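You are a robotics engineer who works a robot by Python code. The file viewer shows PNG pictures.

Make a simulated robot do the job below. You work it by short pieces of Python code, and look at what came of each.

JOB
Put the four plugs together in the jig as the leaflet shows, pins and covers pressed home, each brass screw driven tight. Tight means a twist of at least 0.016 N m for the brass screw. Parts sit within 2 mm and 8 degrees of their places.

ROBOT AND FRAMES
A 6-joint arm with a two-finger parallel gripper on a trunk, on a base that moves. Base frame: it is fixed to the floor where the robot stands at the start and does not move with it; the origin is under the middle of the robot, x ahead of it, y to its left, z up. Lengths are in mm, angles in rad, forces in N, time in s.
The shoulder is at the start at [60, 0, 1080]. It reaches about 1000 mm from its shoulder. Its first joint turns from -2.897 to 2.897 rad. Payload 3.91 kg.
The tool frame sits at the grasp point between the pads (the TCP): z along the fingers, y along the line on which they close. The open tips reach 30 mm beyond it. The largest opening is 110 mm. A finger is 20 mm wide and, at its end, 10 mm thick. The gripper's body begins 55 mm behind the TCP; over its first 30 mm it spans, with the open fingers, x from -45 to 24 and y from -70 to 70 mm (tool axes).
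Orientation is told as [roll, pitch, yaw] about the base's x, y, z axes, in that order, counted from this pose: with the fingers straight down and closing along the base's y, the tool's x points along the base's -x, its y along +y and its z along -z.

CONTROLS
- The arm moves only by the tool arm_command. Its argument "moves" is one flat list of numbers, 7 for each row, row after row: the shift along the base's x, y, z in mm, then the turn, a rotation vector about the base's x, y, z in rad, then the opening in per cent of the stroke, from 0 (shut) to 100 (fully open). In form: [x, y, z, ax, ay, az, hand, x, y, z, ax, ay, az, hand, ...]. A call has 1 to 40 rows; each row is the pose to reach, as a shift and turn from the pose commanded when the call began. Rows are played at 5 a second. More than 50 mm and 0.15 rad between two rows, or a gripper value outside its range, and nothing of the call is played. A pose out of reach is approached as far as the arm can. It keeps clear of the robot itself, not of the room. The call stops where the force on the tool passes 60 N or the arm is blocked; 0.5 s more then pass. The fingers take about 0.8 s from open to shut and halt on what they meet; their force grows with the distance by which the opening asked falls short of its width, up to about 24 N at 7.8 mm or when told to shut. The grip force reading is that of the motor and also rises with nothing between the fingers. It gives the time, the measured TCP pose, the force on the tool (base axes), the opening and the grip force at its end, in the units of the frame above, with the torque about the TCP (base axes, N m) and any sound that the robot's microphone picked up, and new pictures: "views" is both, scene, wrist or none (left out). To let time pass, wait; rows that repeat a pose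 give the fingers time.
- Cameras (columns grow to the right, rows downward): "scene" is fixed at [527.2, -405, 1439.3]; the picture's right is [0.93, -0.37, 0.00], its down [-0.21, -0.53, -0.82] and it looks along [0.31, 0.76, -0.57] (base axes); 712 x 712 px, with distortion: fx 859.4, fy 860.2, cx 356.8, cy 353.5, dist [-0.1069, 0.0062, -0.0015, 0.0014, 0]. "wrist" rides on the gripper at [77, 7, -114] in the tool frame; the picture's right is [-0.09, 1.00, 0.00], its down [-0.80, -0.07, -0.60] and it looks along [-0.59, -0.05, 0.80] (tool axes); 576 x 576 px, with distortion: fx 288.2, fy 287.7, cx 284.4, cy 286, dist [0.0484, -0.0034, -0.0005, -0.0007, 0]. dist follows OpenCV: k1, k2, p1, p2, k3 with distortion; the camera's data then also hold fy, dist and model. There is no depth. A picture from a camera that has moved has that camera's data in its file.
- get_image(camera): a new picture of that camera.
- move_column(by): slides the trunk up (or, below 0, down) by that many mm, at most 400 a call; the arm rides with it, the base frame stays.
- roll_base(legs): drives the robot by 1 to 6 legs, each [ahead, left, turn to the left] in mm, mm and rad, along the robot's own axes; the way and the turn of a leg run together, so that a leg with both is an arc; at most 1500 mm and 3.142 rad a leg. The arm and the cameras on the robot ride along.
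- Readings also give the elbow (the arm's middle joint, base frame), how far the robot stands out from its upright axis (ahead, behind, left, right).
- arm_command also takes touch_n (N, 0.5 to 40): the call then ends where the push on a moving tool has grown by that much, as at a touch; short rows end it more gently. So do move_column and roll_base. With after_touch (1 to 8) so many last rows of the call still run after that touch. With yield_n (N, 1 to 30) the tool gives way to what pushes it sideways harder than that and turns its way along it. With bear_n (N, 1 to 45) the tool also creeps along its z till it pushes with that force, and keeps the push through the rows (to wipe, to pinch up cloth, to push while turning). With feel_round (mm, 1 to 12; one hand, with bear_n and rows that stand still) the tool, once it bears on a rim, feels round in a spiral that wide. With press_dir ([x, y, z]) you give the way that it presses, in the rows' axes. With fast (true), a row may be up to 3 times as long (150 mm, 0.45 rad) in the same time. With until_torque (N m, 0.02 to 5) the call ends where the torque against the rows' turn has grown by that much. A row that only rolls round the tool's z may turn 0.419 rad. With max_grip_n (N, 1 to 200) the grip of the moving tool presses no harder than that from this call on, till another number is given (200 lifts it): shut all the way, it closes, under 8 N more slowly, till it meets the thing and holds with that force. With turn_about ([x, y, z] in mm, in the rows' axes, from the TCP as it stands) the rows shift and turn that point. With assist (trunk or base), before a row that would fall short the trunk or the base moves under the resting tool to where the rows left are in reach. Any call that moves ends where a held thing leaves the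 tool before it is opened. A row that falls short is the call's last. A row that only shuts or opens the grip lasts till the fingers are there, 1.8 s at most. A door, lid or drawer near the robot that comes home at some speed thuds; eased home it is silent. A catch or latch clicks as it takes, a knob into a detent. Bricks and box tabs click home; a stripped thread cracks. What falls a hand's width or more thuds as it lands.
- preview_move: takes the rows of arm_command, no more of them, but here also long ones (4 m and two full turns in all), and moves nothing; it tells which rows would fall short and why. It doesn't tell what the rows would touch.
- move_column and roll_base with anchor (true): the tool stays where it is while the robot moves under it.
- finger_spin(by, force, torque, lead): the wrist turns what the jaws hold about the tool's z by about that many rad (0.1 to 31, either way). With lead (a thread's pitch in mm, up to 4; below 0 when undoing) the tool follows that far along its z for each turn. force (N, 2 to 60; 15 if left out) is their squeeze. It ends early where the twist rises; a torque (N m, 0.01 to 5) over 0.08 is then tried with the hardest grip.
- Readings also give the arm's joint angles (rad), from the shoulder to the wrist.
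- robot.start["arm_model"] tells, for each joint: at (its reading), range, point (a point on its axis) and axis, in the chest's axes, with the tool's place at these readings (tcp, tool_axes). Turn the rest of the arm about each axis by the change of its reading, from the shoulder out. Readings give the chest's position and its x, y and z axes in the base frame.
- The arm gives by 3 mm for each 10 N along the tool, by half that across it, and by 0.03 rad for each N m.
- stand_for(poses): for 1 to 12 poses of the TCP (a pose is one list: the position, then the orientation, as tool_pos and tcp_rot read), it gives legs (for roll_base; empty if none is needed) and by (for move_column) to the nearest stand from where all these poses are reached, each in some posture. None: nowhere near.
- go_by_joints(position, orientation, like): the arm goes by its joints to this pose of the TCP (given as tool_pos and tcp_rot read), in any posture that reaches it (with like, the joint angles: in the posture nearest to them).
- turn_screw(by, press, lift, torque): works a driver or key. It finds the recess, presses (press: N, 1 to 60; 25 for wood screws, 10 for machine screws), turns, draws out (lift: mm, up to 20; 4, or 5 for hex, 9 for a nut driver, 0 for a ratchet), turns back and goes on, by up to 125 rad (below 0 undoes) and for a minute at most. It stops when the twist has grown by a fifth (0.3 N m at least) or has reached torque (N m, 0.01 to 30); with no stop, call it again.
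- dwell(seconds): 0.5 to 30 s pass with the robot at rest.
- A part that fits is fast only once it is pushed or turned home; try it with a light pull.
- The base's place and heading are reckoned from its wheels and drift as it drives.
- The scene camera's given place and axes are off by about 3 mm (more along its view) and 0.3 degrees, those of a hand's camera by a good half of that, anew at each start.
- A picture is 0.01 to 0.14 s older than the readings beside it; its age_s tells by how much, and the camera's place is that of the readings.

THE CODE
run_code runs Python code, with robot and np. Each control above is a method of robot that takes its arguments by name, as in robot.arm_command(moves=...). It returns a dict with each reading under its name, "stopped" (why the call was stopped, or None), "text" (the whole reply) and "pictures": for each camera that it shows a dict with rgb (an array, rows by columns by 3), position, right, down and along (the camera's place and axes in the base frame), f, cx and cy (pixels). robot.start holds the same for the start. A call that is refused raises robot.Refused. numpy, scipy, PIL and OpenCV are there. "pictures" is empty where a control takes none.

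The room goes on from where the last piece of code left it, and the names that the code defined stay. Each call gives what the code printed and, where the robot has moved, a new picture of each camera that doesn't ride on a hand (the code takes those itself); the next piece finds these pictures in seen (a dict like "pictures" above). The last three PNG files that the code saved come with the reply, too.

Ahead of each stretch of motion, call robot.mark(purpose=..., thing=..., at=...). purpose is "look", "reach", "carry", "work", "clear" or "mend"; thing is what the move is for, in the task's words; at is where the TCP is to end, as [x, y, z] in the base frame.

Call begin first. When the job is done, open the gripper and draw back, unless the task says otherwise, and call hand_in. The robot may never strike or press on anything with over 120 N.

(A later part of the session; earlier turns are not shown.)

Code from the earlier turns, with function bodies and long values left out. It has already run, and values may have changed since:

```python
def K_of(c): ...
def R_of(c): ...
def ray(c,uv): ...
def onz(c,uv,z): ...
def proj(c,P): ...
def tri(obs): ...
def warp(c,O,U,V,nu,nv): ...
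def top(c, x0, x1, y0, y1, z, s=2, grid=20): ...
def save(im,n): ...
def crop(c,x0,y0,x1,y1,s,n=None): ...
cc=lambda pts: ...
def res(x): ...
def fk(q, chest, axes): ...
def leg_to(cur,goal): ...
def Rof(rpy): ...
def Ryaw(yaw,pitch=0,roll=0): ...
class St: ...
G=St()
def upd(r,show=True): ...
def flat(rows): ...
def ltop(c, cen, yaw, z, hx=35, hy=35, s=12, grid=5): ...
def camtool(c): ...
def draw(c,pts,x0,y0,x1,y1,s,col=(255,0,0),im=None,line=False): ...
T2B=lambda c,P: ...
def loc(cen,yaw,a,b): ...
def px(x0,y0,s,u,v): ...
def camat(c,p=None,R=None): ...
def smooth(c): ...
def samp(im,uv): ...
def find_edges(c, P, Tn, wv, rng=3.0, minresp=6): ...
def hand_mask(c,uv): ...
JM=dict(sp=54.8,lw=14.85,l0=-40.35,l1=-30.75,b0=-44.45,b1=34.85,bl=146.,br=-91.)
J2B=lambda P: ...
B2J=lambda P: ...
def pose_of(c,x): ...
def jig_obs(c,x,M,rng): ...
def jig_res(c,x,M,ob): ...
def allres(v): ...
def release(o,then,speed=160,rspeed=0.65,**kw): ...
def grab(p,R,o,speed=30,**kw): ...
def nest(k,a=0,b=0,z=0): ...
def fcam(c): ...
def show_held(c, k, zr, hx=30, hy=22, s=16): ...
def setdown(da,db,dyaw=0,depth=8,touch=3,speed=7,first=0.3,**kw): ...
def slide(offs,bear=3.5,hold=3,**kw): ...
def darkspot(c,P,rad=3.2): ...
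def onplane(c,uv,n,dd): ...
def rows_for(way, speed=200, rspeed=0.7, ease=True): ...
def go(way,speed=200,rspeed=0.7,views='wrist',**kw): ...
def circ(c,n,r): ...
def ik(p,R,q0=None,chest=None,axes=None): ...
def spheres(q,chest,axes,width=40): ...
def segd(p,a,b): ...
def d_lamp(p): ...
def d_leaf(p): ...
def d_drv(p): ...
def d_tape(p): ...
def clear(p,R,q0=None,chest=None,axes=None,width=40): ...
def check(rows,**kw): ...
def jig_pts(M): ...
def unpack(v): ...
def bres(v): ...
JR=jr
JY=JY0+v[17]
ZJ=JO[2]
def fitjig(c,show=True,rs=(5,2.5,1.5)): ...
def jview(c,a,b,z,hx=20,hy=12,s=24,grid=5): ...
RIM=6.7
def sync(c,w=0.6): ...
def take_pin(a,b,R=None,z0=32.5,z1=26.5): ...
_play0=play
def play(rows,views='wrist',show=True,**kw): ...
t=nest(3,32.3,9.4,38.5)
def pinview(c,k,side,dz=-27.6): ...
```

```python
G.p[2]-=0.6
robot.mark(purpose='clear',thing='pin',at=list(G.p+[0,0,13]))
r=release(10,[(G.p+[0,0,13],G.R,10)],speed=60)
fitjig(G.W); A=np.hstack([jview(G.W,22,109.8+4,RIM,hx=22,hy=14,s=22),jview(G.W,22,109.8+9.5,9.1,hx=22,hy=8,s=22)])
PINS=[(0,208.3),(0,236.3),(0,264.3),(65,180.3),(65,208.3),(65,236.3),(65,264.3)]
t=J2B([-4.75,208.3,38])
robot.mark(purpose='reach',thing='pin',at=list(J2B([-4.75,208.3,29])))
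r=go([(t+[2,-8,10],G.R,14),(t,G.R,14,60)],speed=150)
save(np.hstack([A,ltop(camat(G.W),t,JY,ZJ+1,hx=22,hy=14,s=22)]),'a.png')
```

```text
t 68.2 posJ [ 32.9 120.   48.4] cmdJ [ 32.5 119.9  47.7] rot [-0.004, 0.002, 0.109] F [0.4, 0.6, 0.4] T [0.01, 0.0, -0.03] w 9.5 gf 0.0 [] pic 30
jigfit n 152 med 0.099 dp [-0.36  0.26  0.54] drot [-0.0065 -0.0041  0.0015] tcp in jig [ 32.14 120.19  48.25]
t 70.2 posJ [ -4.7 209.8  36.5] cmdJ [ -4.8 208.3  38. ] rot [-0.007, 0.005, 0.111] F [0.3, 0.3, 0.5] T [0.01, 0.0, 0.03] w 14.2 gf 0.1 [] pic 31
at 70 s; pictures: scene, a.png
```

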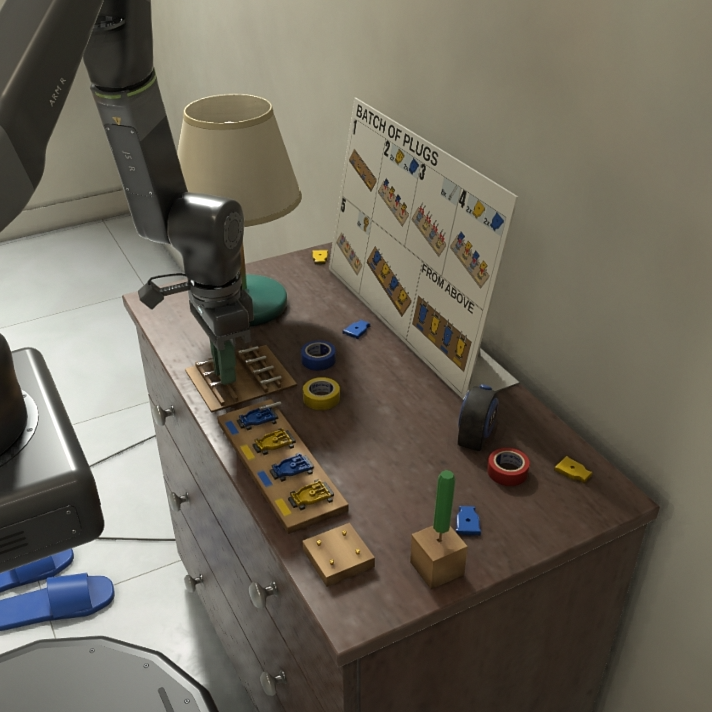

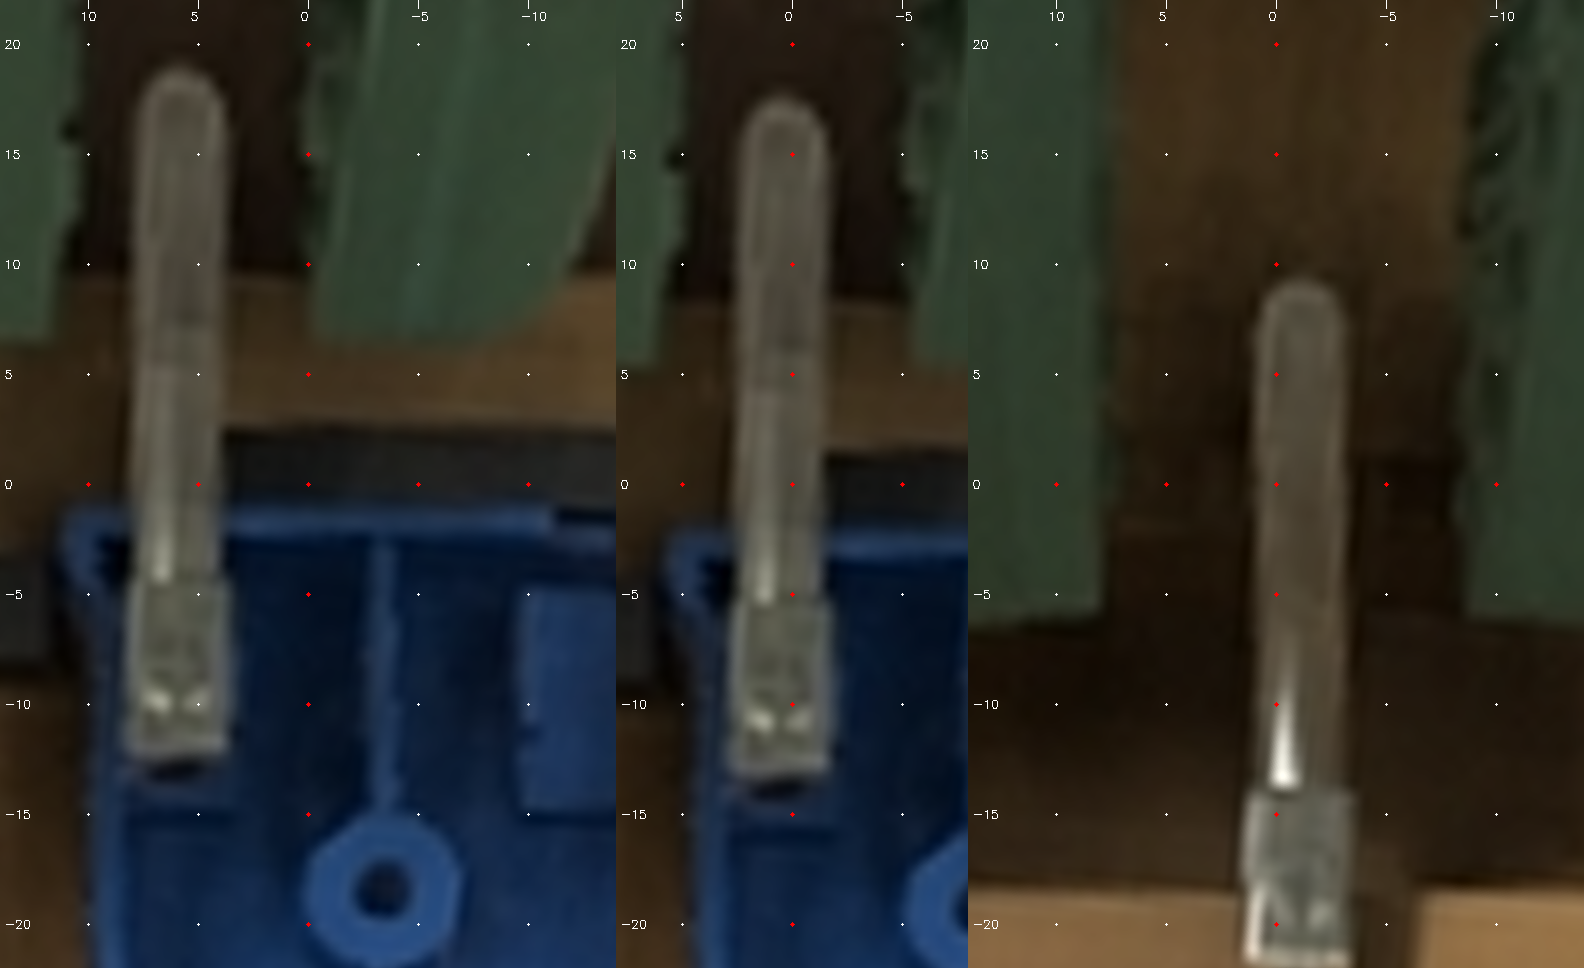

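```python
def pin_to(k,side,a=32.4,db=0.0):
    t=nest(k,a,0.35+9.35*side+db,38.5)
    robot.mark(purpose='carry',thing='pin',at=list(t-[0,0,4]))
    d=t-G.p;d[2]=0;d/=np.linalg.norm(d)
    r=go([(G.p+[0,0,20],G.R,0,70),(t-d*4+[0,0,11],Ryaw(JY),0),(t,Ryaw(JY),0,50)],speed=160)
    fitjig(G.W); save(pinview(G.W,k,side),'a.png'); return r
r=take_pin(-4.75+.6,208.3-.85)
if 1.5<r['width']<4.5: r=pin_to(3,-1)
```

```text
t 72.6 posJ [ -3.9 206.8  28.2] cmdJ [ -4.1 207.5  28.2] rot [-0.001, 0.0, 0.11] F [-0.2, -0.5, -0.3] T [0.03, -0.04, 0.0] w 3.1 gf 23.8 ['a touch in row 6; it went on from row 7'] pic 32
t 74.8 posJ [32.5 99.9 40.9] cmdJ [ 32.4 100.8  38.5] rot [-0.001, 0.0, 0.11] F [0.5, -0.1, -0.9] T [-0.01, 0.0, 0.0] w 3.1 gf 24.0 [] pic 33
jigfit n 167 med 0.115 dp [-0.97 -0.56  1.96] drot [-0.0032  0.0004  0.0013] tcp in jig [ 31.43 100.22  40.46]
at 75 s; pictures: scene, a.png
```

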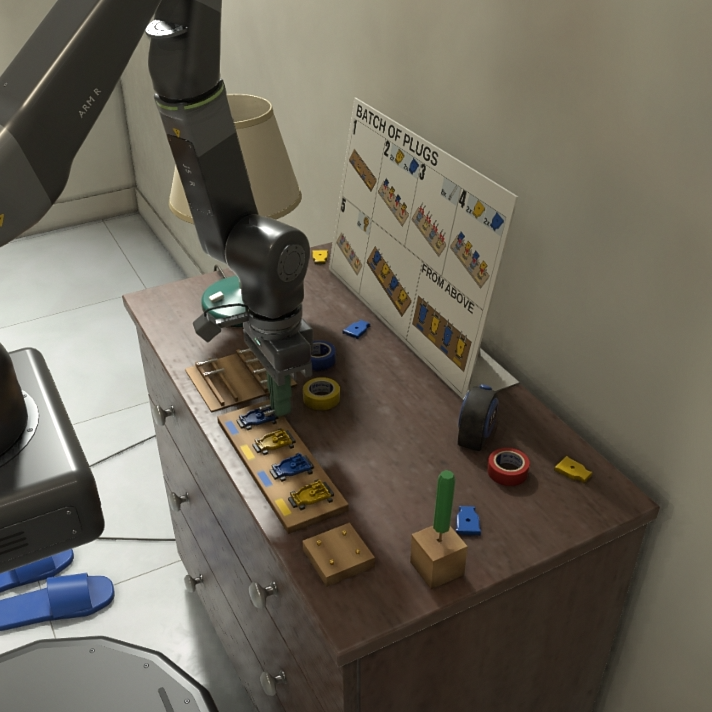

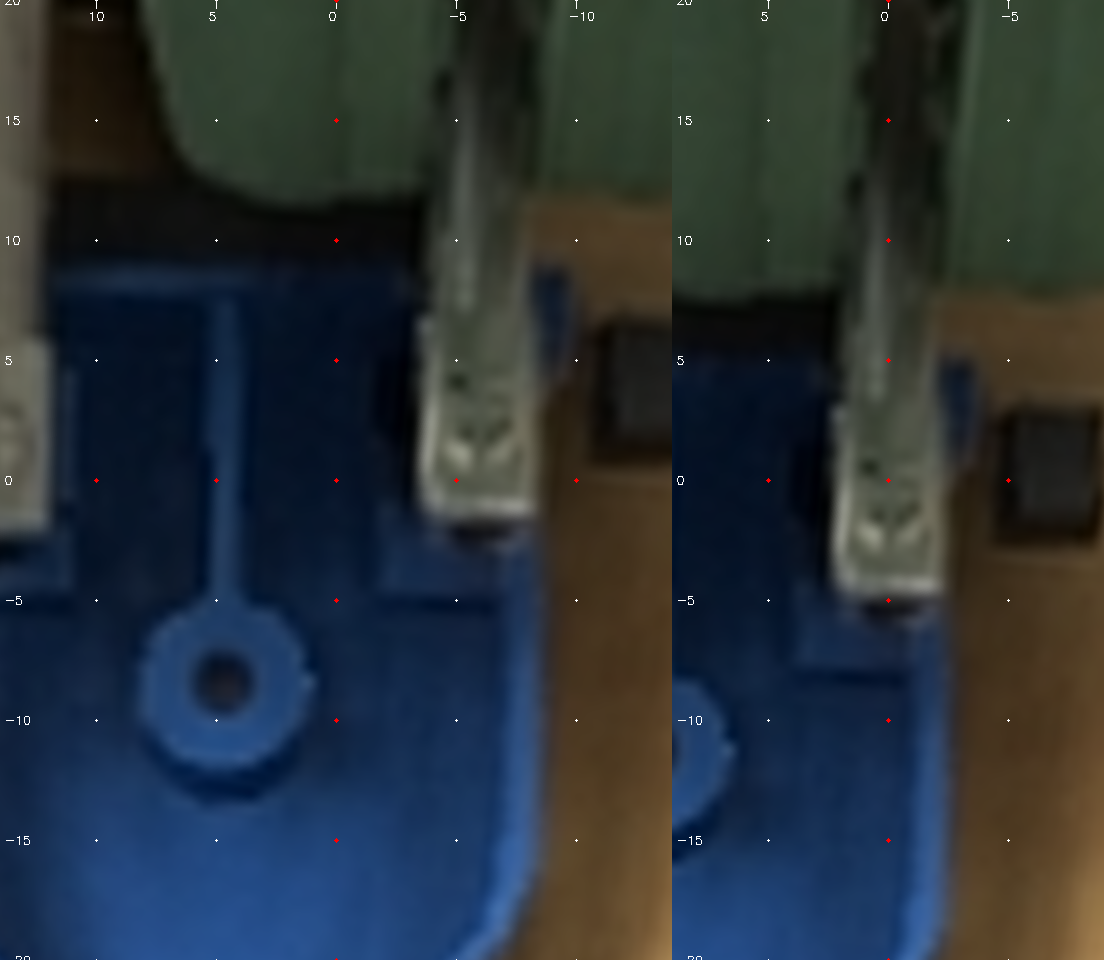

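```python
r=setdown(1.1,0.7,depth=9,touch=3,speed=6)
save(pinview(G.W,3,-1),'a.png')
```

```text
t 76.9 posJ [ 33.6 102.1  36.1] cmdJ [ 33.5 101.5  36.1] rot [-0.001, 0.0, 0.108] F [-0.1, -0.2, 0.0] T [0.01, 0.01, -0.02] w 3.1 gf 24.1 ['stopped in row 8: the force on the tool changed by as much as was aske'] pic 34
jigfit n 160 med 0.109 dp [-0.06 -0.04  0.04] drot [-0.0021 -0.0003  0.0012] tcp in jig [ 33.44 101.43  36.16]
at 77 s; pictures: scene, a.png
```

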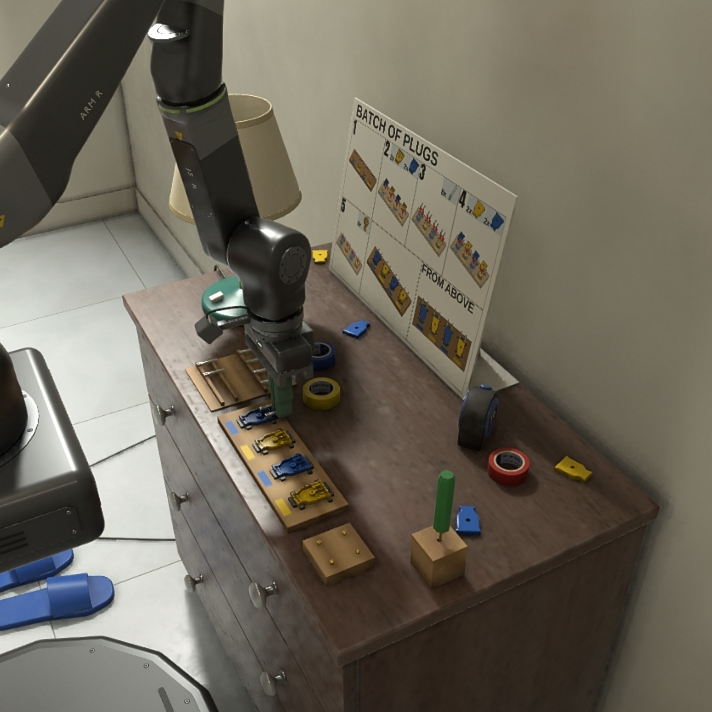

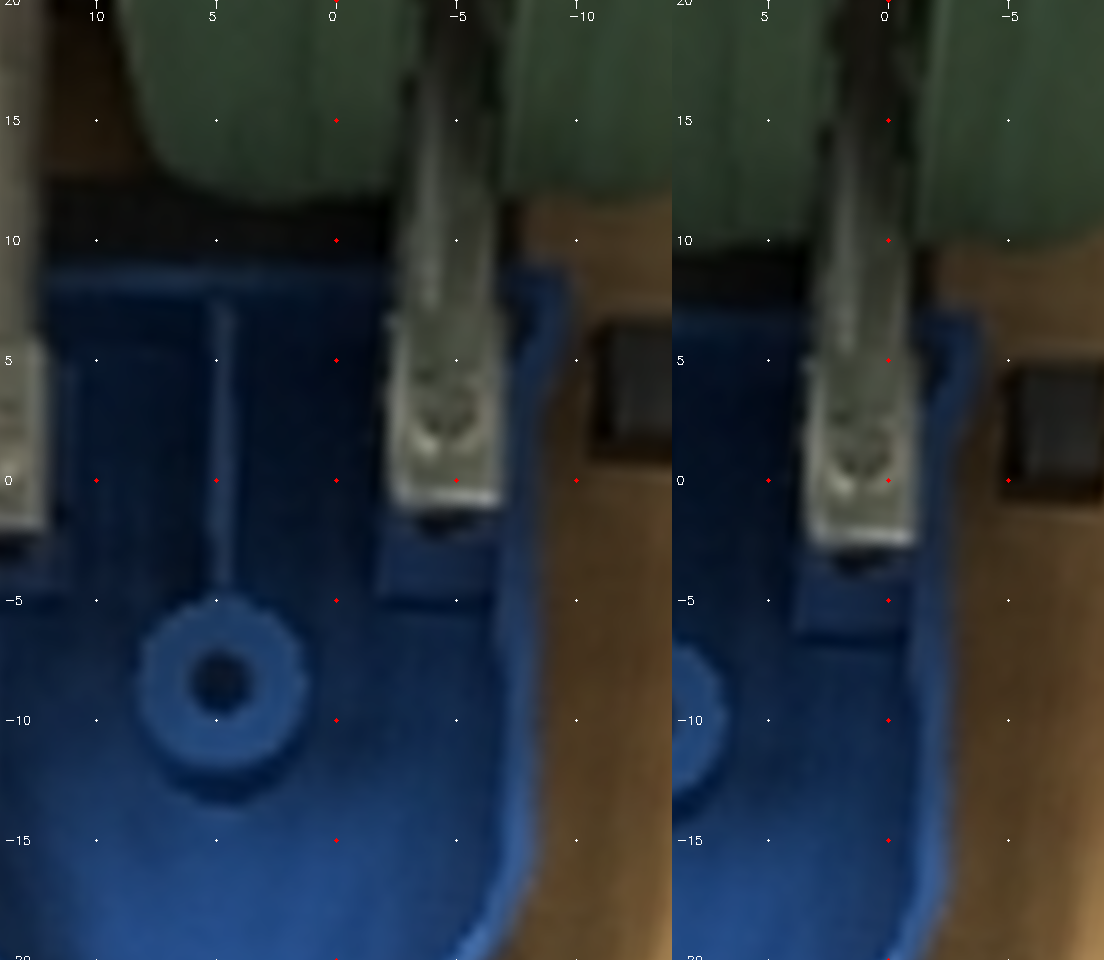

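```python
r=slide([(-.3,-.15),(-.5,-.35)],hold=3,bear=4)
save(pinview(G.W,3,-1),'a.png')
```

```text
t 78.0 posJ [ 32.6 100.   33.7] cmdJ [ 33.  101.1  33.7] rot [-0.001, 0.002, 0.11] F [-0.1, 0.3, 3.6] T [-0.03, 0.04, -0.02] w 3.1 gf 23.8 ['mean force: [0.12, 0.17, 2.27]', 'heard: snap'] pic 35
jigfit n 159 med 0.117 dp [-0.48 -0.14  0.3 ] drot [-0.0017  0.0018  0.0018] tcp in jig [ 32.52 100.99  34.02]
at 78 s; pictures: scene, a.png
```

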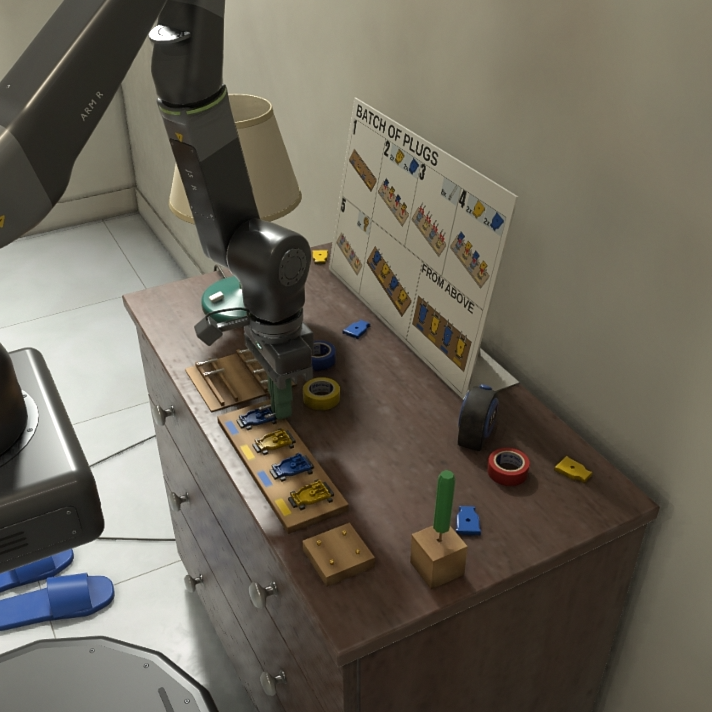

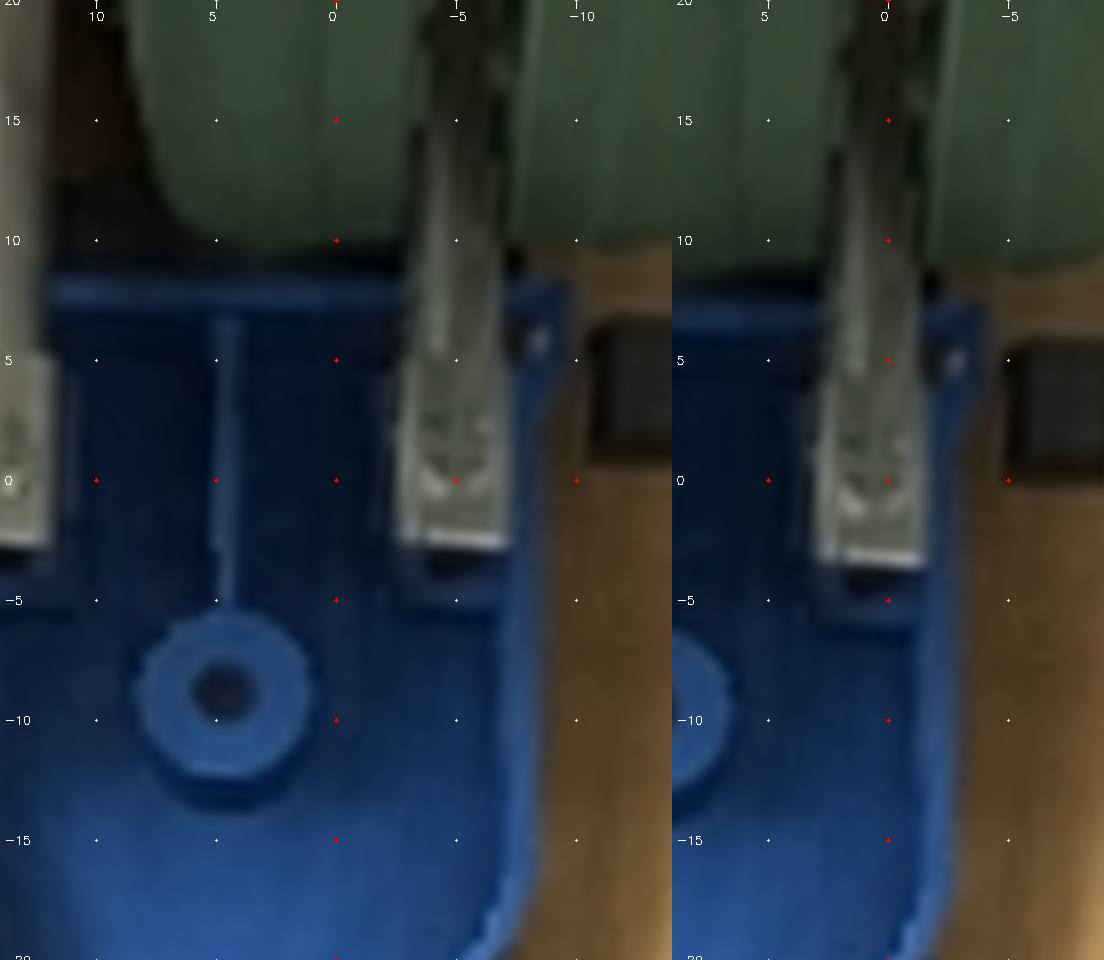

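```python
def next_pin(a,b,R=None,zh=38.5):
    R=Ryaw(JY) if R is None else R
    robot.mark(purpose='clear',thing='pin',at=list(G.p+[0,0,13]))
    r=release(10,[(G.p+[0,0,13],G.R,10)],speed=70)
    t=J2B([a,b,zh]);d=t-G.p;d[2]=0;d/=np.linalg.norm(d)
    robot.mark(purpose='reach',thing='pin',at=list(J2B([a,b,29])))
    r=go([(t-d*8+[0,0,10],R,14),(t,R,14,60)],speed=170)
    c=G.W; pm=(c['cp']+c['tp'])/2; cam=camat(c,pm,c['tR'])
    save(np.hstack([ltop(cam,pm,JY,ZJ+z,hx=26,hy=12,s=20) for z in(1,3.3)]),'a.png')
    return r
r=next_pin(-4.5,236.0)
```

```text
t 79.1 posJ [32.6 99.7 33.2] cmdJ [ 33.  101.1  33.7] rot [0.0, 0.002, 0.111] F [-0.6, -0.3, 0.6] T [0.0, -0.01, -0.03] w 9.3 gf 0.1 ['stops so far: 1, the hardest at 102 N', 'stopped in row 1: the force on the tool passed its limit at 102 N (the'] pic 36
t 80.7 posJ [ -3.2 235.8  38.4] cmdJ [ -4.5 236.   38.5] rot [-0.001, 0.004, 0.11] F [-1.0, -0.2, -0.3] T [0.0, -0.03, 0.0] w 13.0 gf 0.0 ['heard: pop', 'stops so far: 1, the hardest at 102 N'] pic 37
at 81 s; hardest force stop 102 N; pictures: scene, a.png
```

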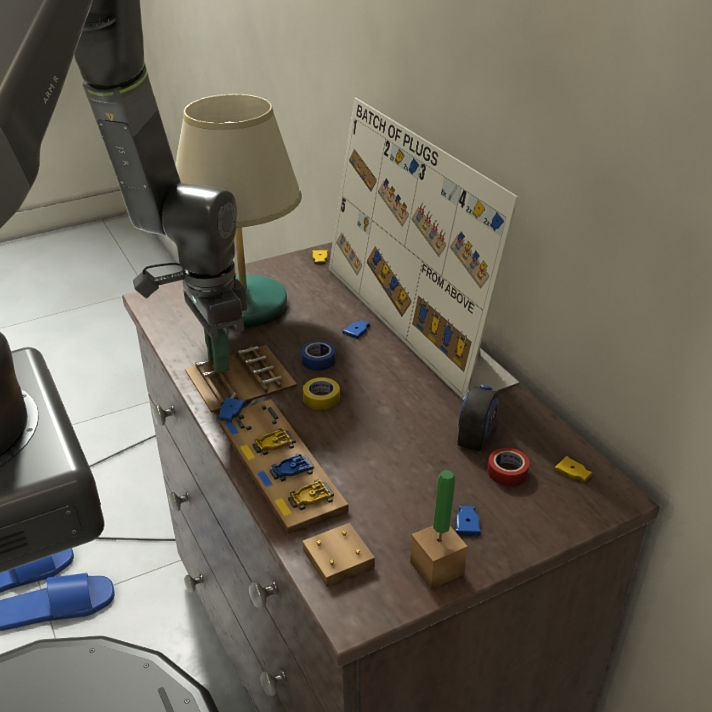

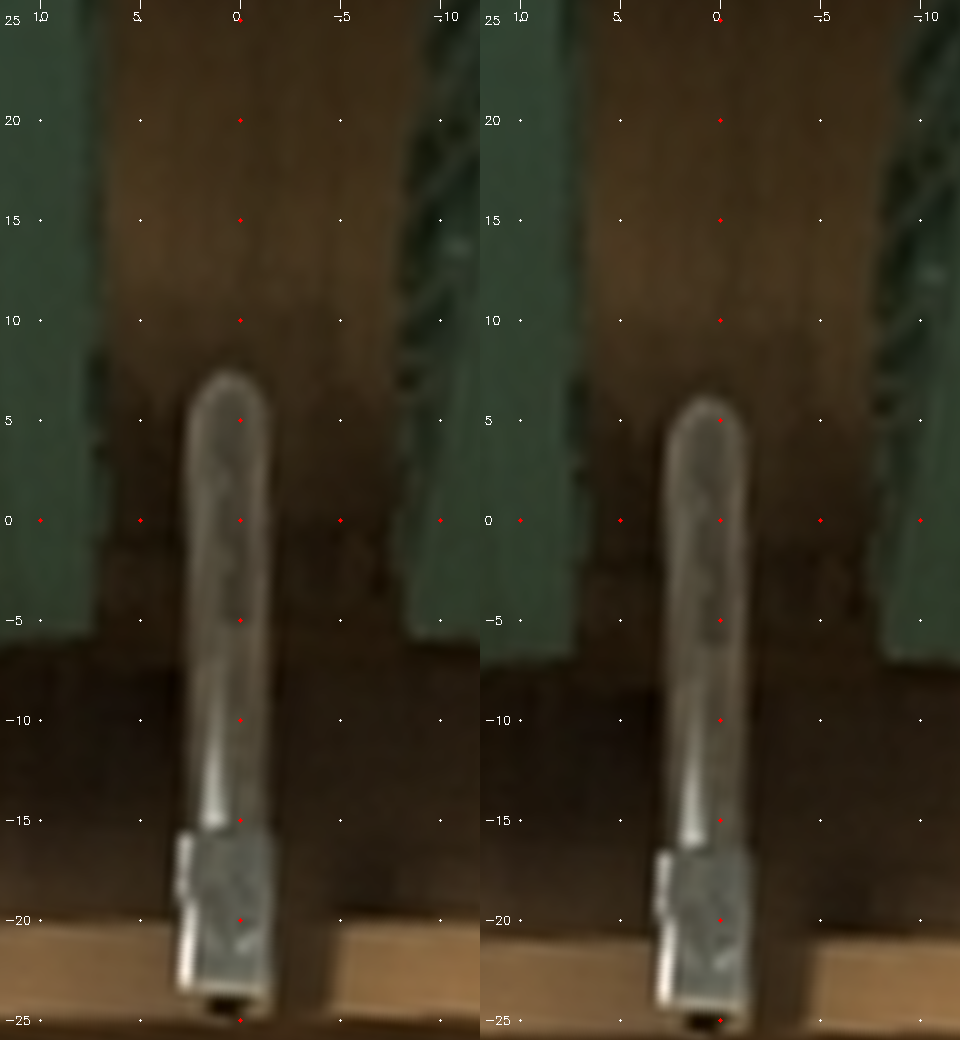

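```python
print(G.log[-2]['text']);print(G.log[-1]['text'])
crop(G.W,0,0,576,340,2.5,'w.png')
crop(seen['scene'],160,330,340,480,8,'a.png')
crop(G.pics[36],170,130,410,330,5,'b.png')
```

```text
time: 79.1
tool_pos: [762.7, 459.0, 746.0]
tcp_rot: [0.0, 0.002, 0.111]
ft_force: [-0.6, -0.3, 0.6]
torque: [0.0, -0.01, -0.03]
width: 9.3
grip_force: 0.1
joint angles: [-0.372, 1.114, 0.0, 1.819, 0.01, 0.211, 0.367]
elbow: [712.3, 503.9, 1312.3]
joints allow a turn about the tool's z of: [2.618, -3.316]
trunk travel left (down, up): [-495.0, 45.0]
robot x, y, heading: [328.8, 328.4, 0.116]
stands out: [494.0, 280.0, 280.0, 280.0]
chest position: [330.5, 327.1, 1079.9]
chest axes: [[0.9933, 0.1152, -0.0013], [-0.1152, 0.9933, -0.0006], [0.0013, 0.0008, 1.0]]
stops so far: 1, the hardest at 102 N
stopped in row 1: the force on the tool passed its limit at 102 N (the readings are from after the stop); the commanded pose is now the measured one
time: 80.7
tool_pos: [712.4, 590.4, 751.2]
tcp_rot: [-0.001, 0.004, 0.11]
ft_force: [-1.0, -0.2, -0.3]
torque: [0.0, -0.03, 0.0]
width: 13.0
grip_force: 0.0
joint angles: [-0.71, 1.103, 0.0, 1.773, 0.009, 0.267, 0.707]
elbow: [631.0, 600.6, 1318.0]
joints allow a turn about the tool's z of: [2.269, -3.665]
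trunk travel left (down, up): [-495.0, 45.0]
robot x, y, heading: [328.8, 328.4, 0.116]
stands out: [462.0, 280.0, 324.0, 280.0]
chest position: [330.2, 327.7, 1080.0]
chest axes: [[0.9933, 0.1152, -0.0011], [-0.1152, 0.9933, -0.0012], [0.0009, 0.0014, 1.0]]
heard: pop
stops so far: 1, the hardest at 102 N
at 81 s; pictures: w.png, a.png, b.png
```

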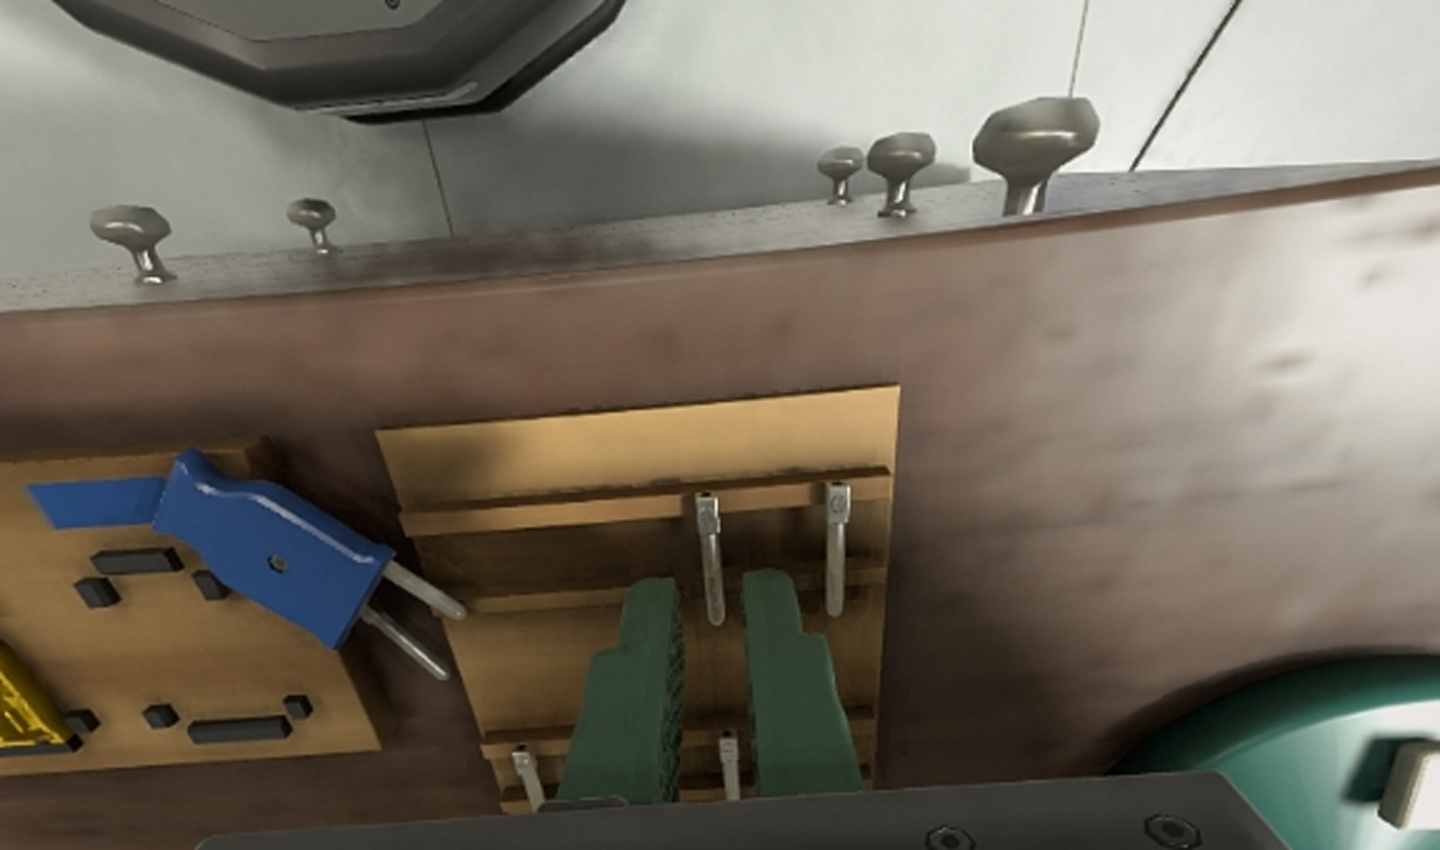

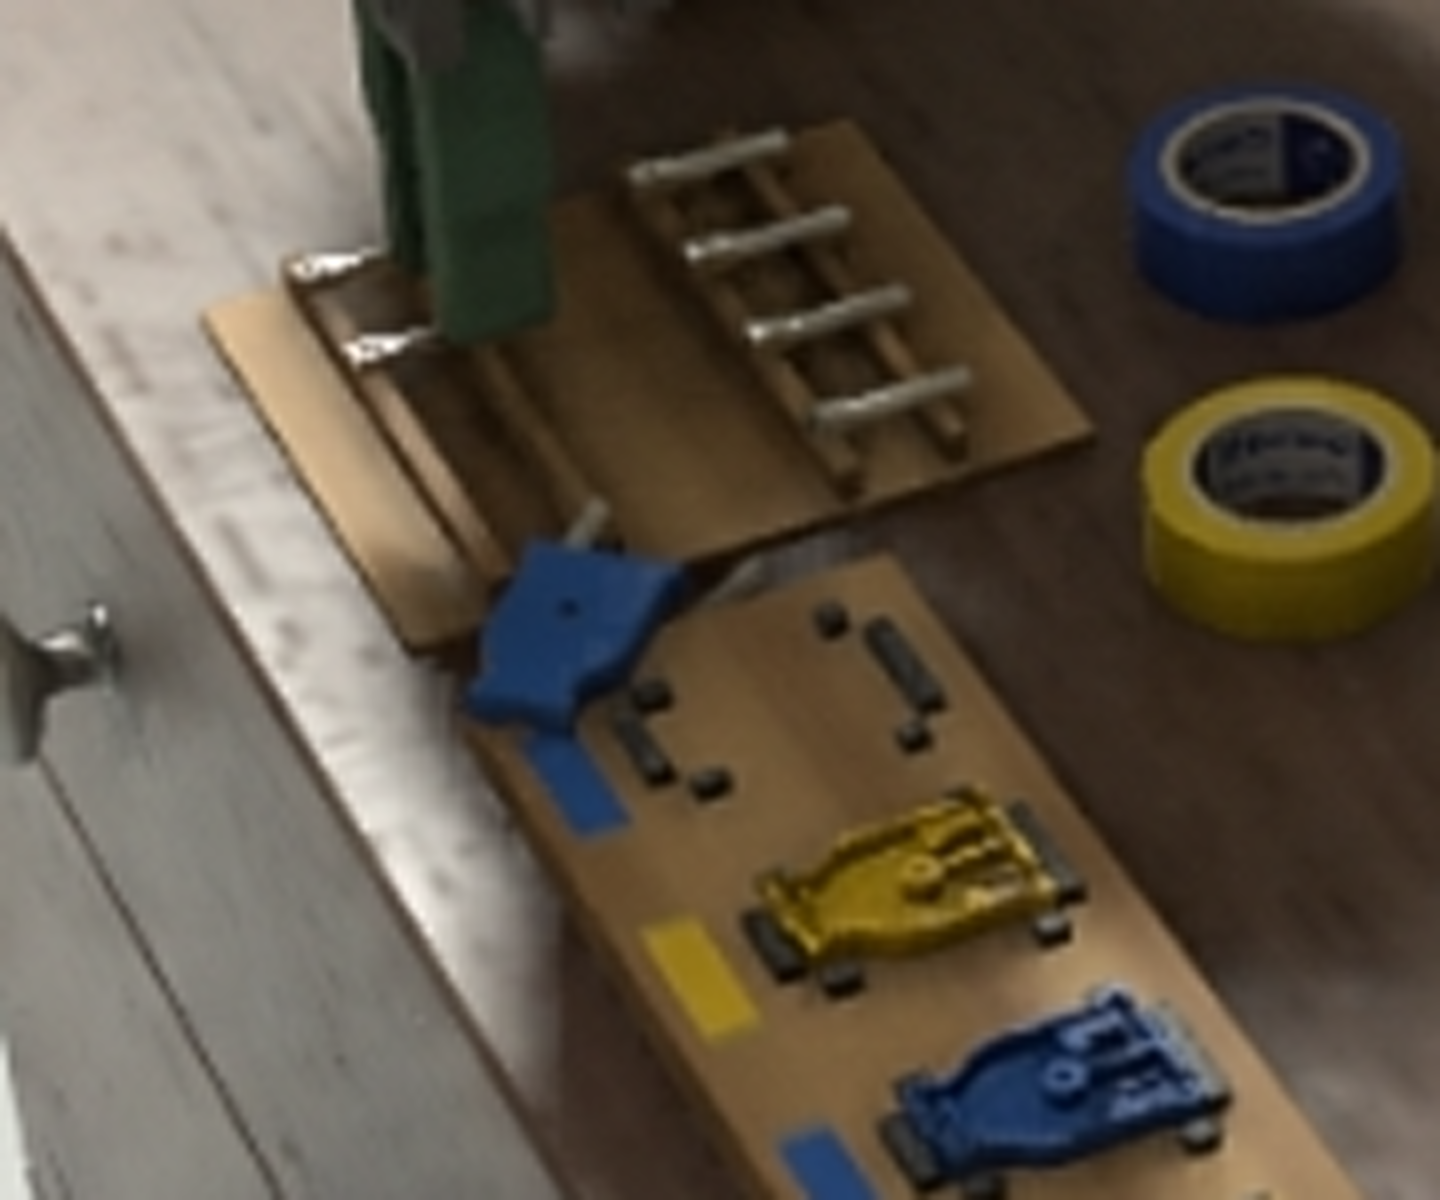

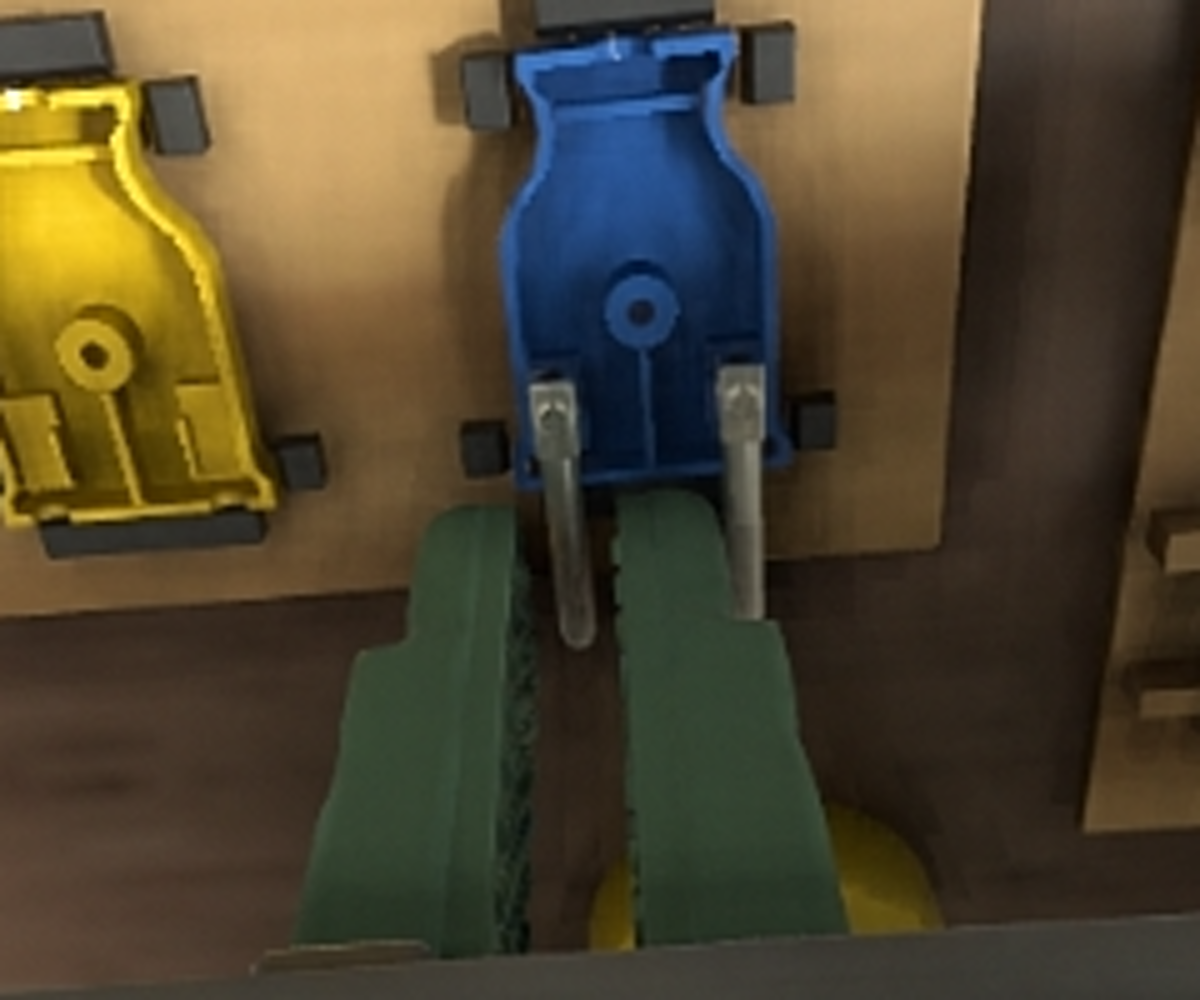

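```python
fitjig(G.W)
save(jview(G.W,-10,145,6,hx=45,hy=50,s=14),'a.png')
crop(G.W,50,165,200,285,10,'b.png')
S2=seen['scene']; crop(S2,205,380,270,430,20,'w.png')
```

```text
code19:10: RuntimeWarning: invalid value encountered in divide
  tan=proj(c,P+np.cross(Tn,[0,0,1.])*0.3)-uv; tan/=np.linalg.norm(tan,axis=1)[:,None]
jigfit n 35 med 0.138 dp [-0.06 -1.28  0.64] drot [-0.0015  0.0046  0.0017] tcp in jig [ -4.56 234.72  39.14]
at 81 s; pictures: a.png, b.png, w.png
```

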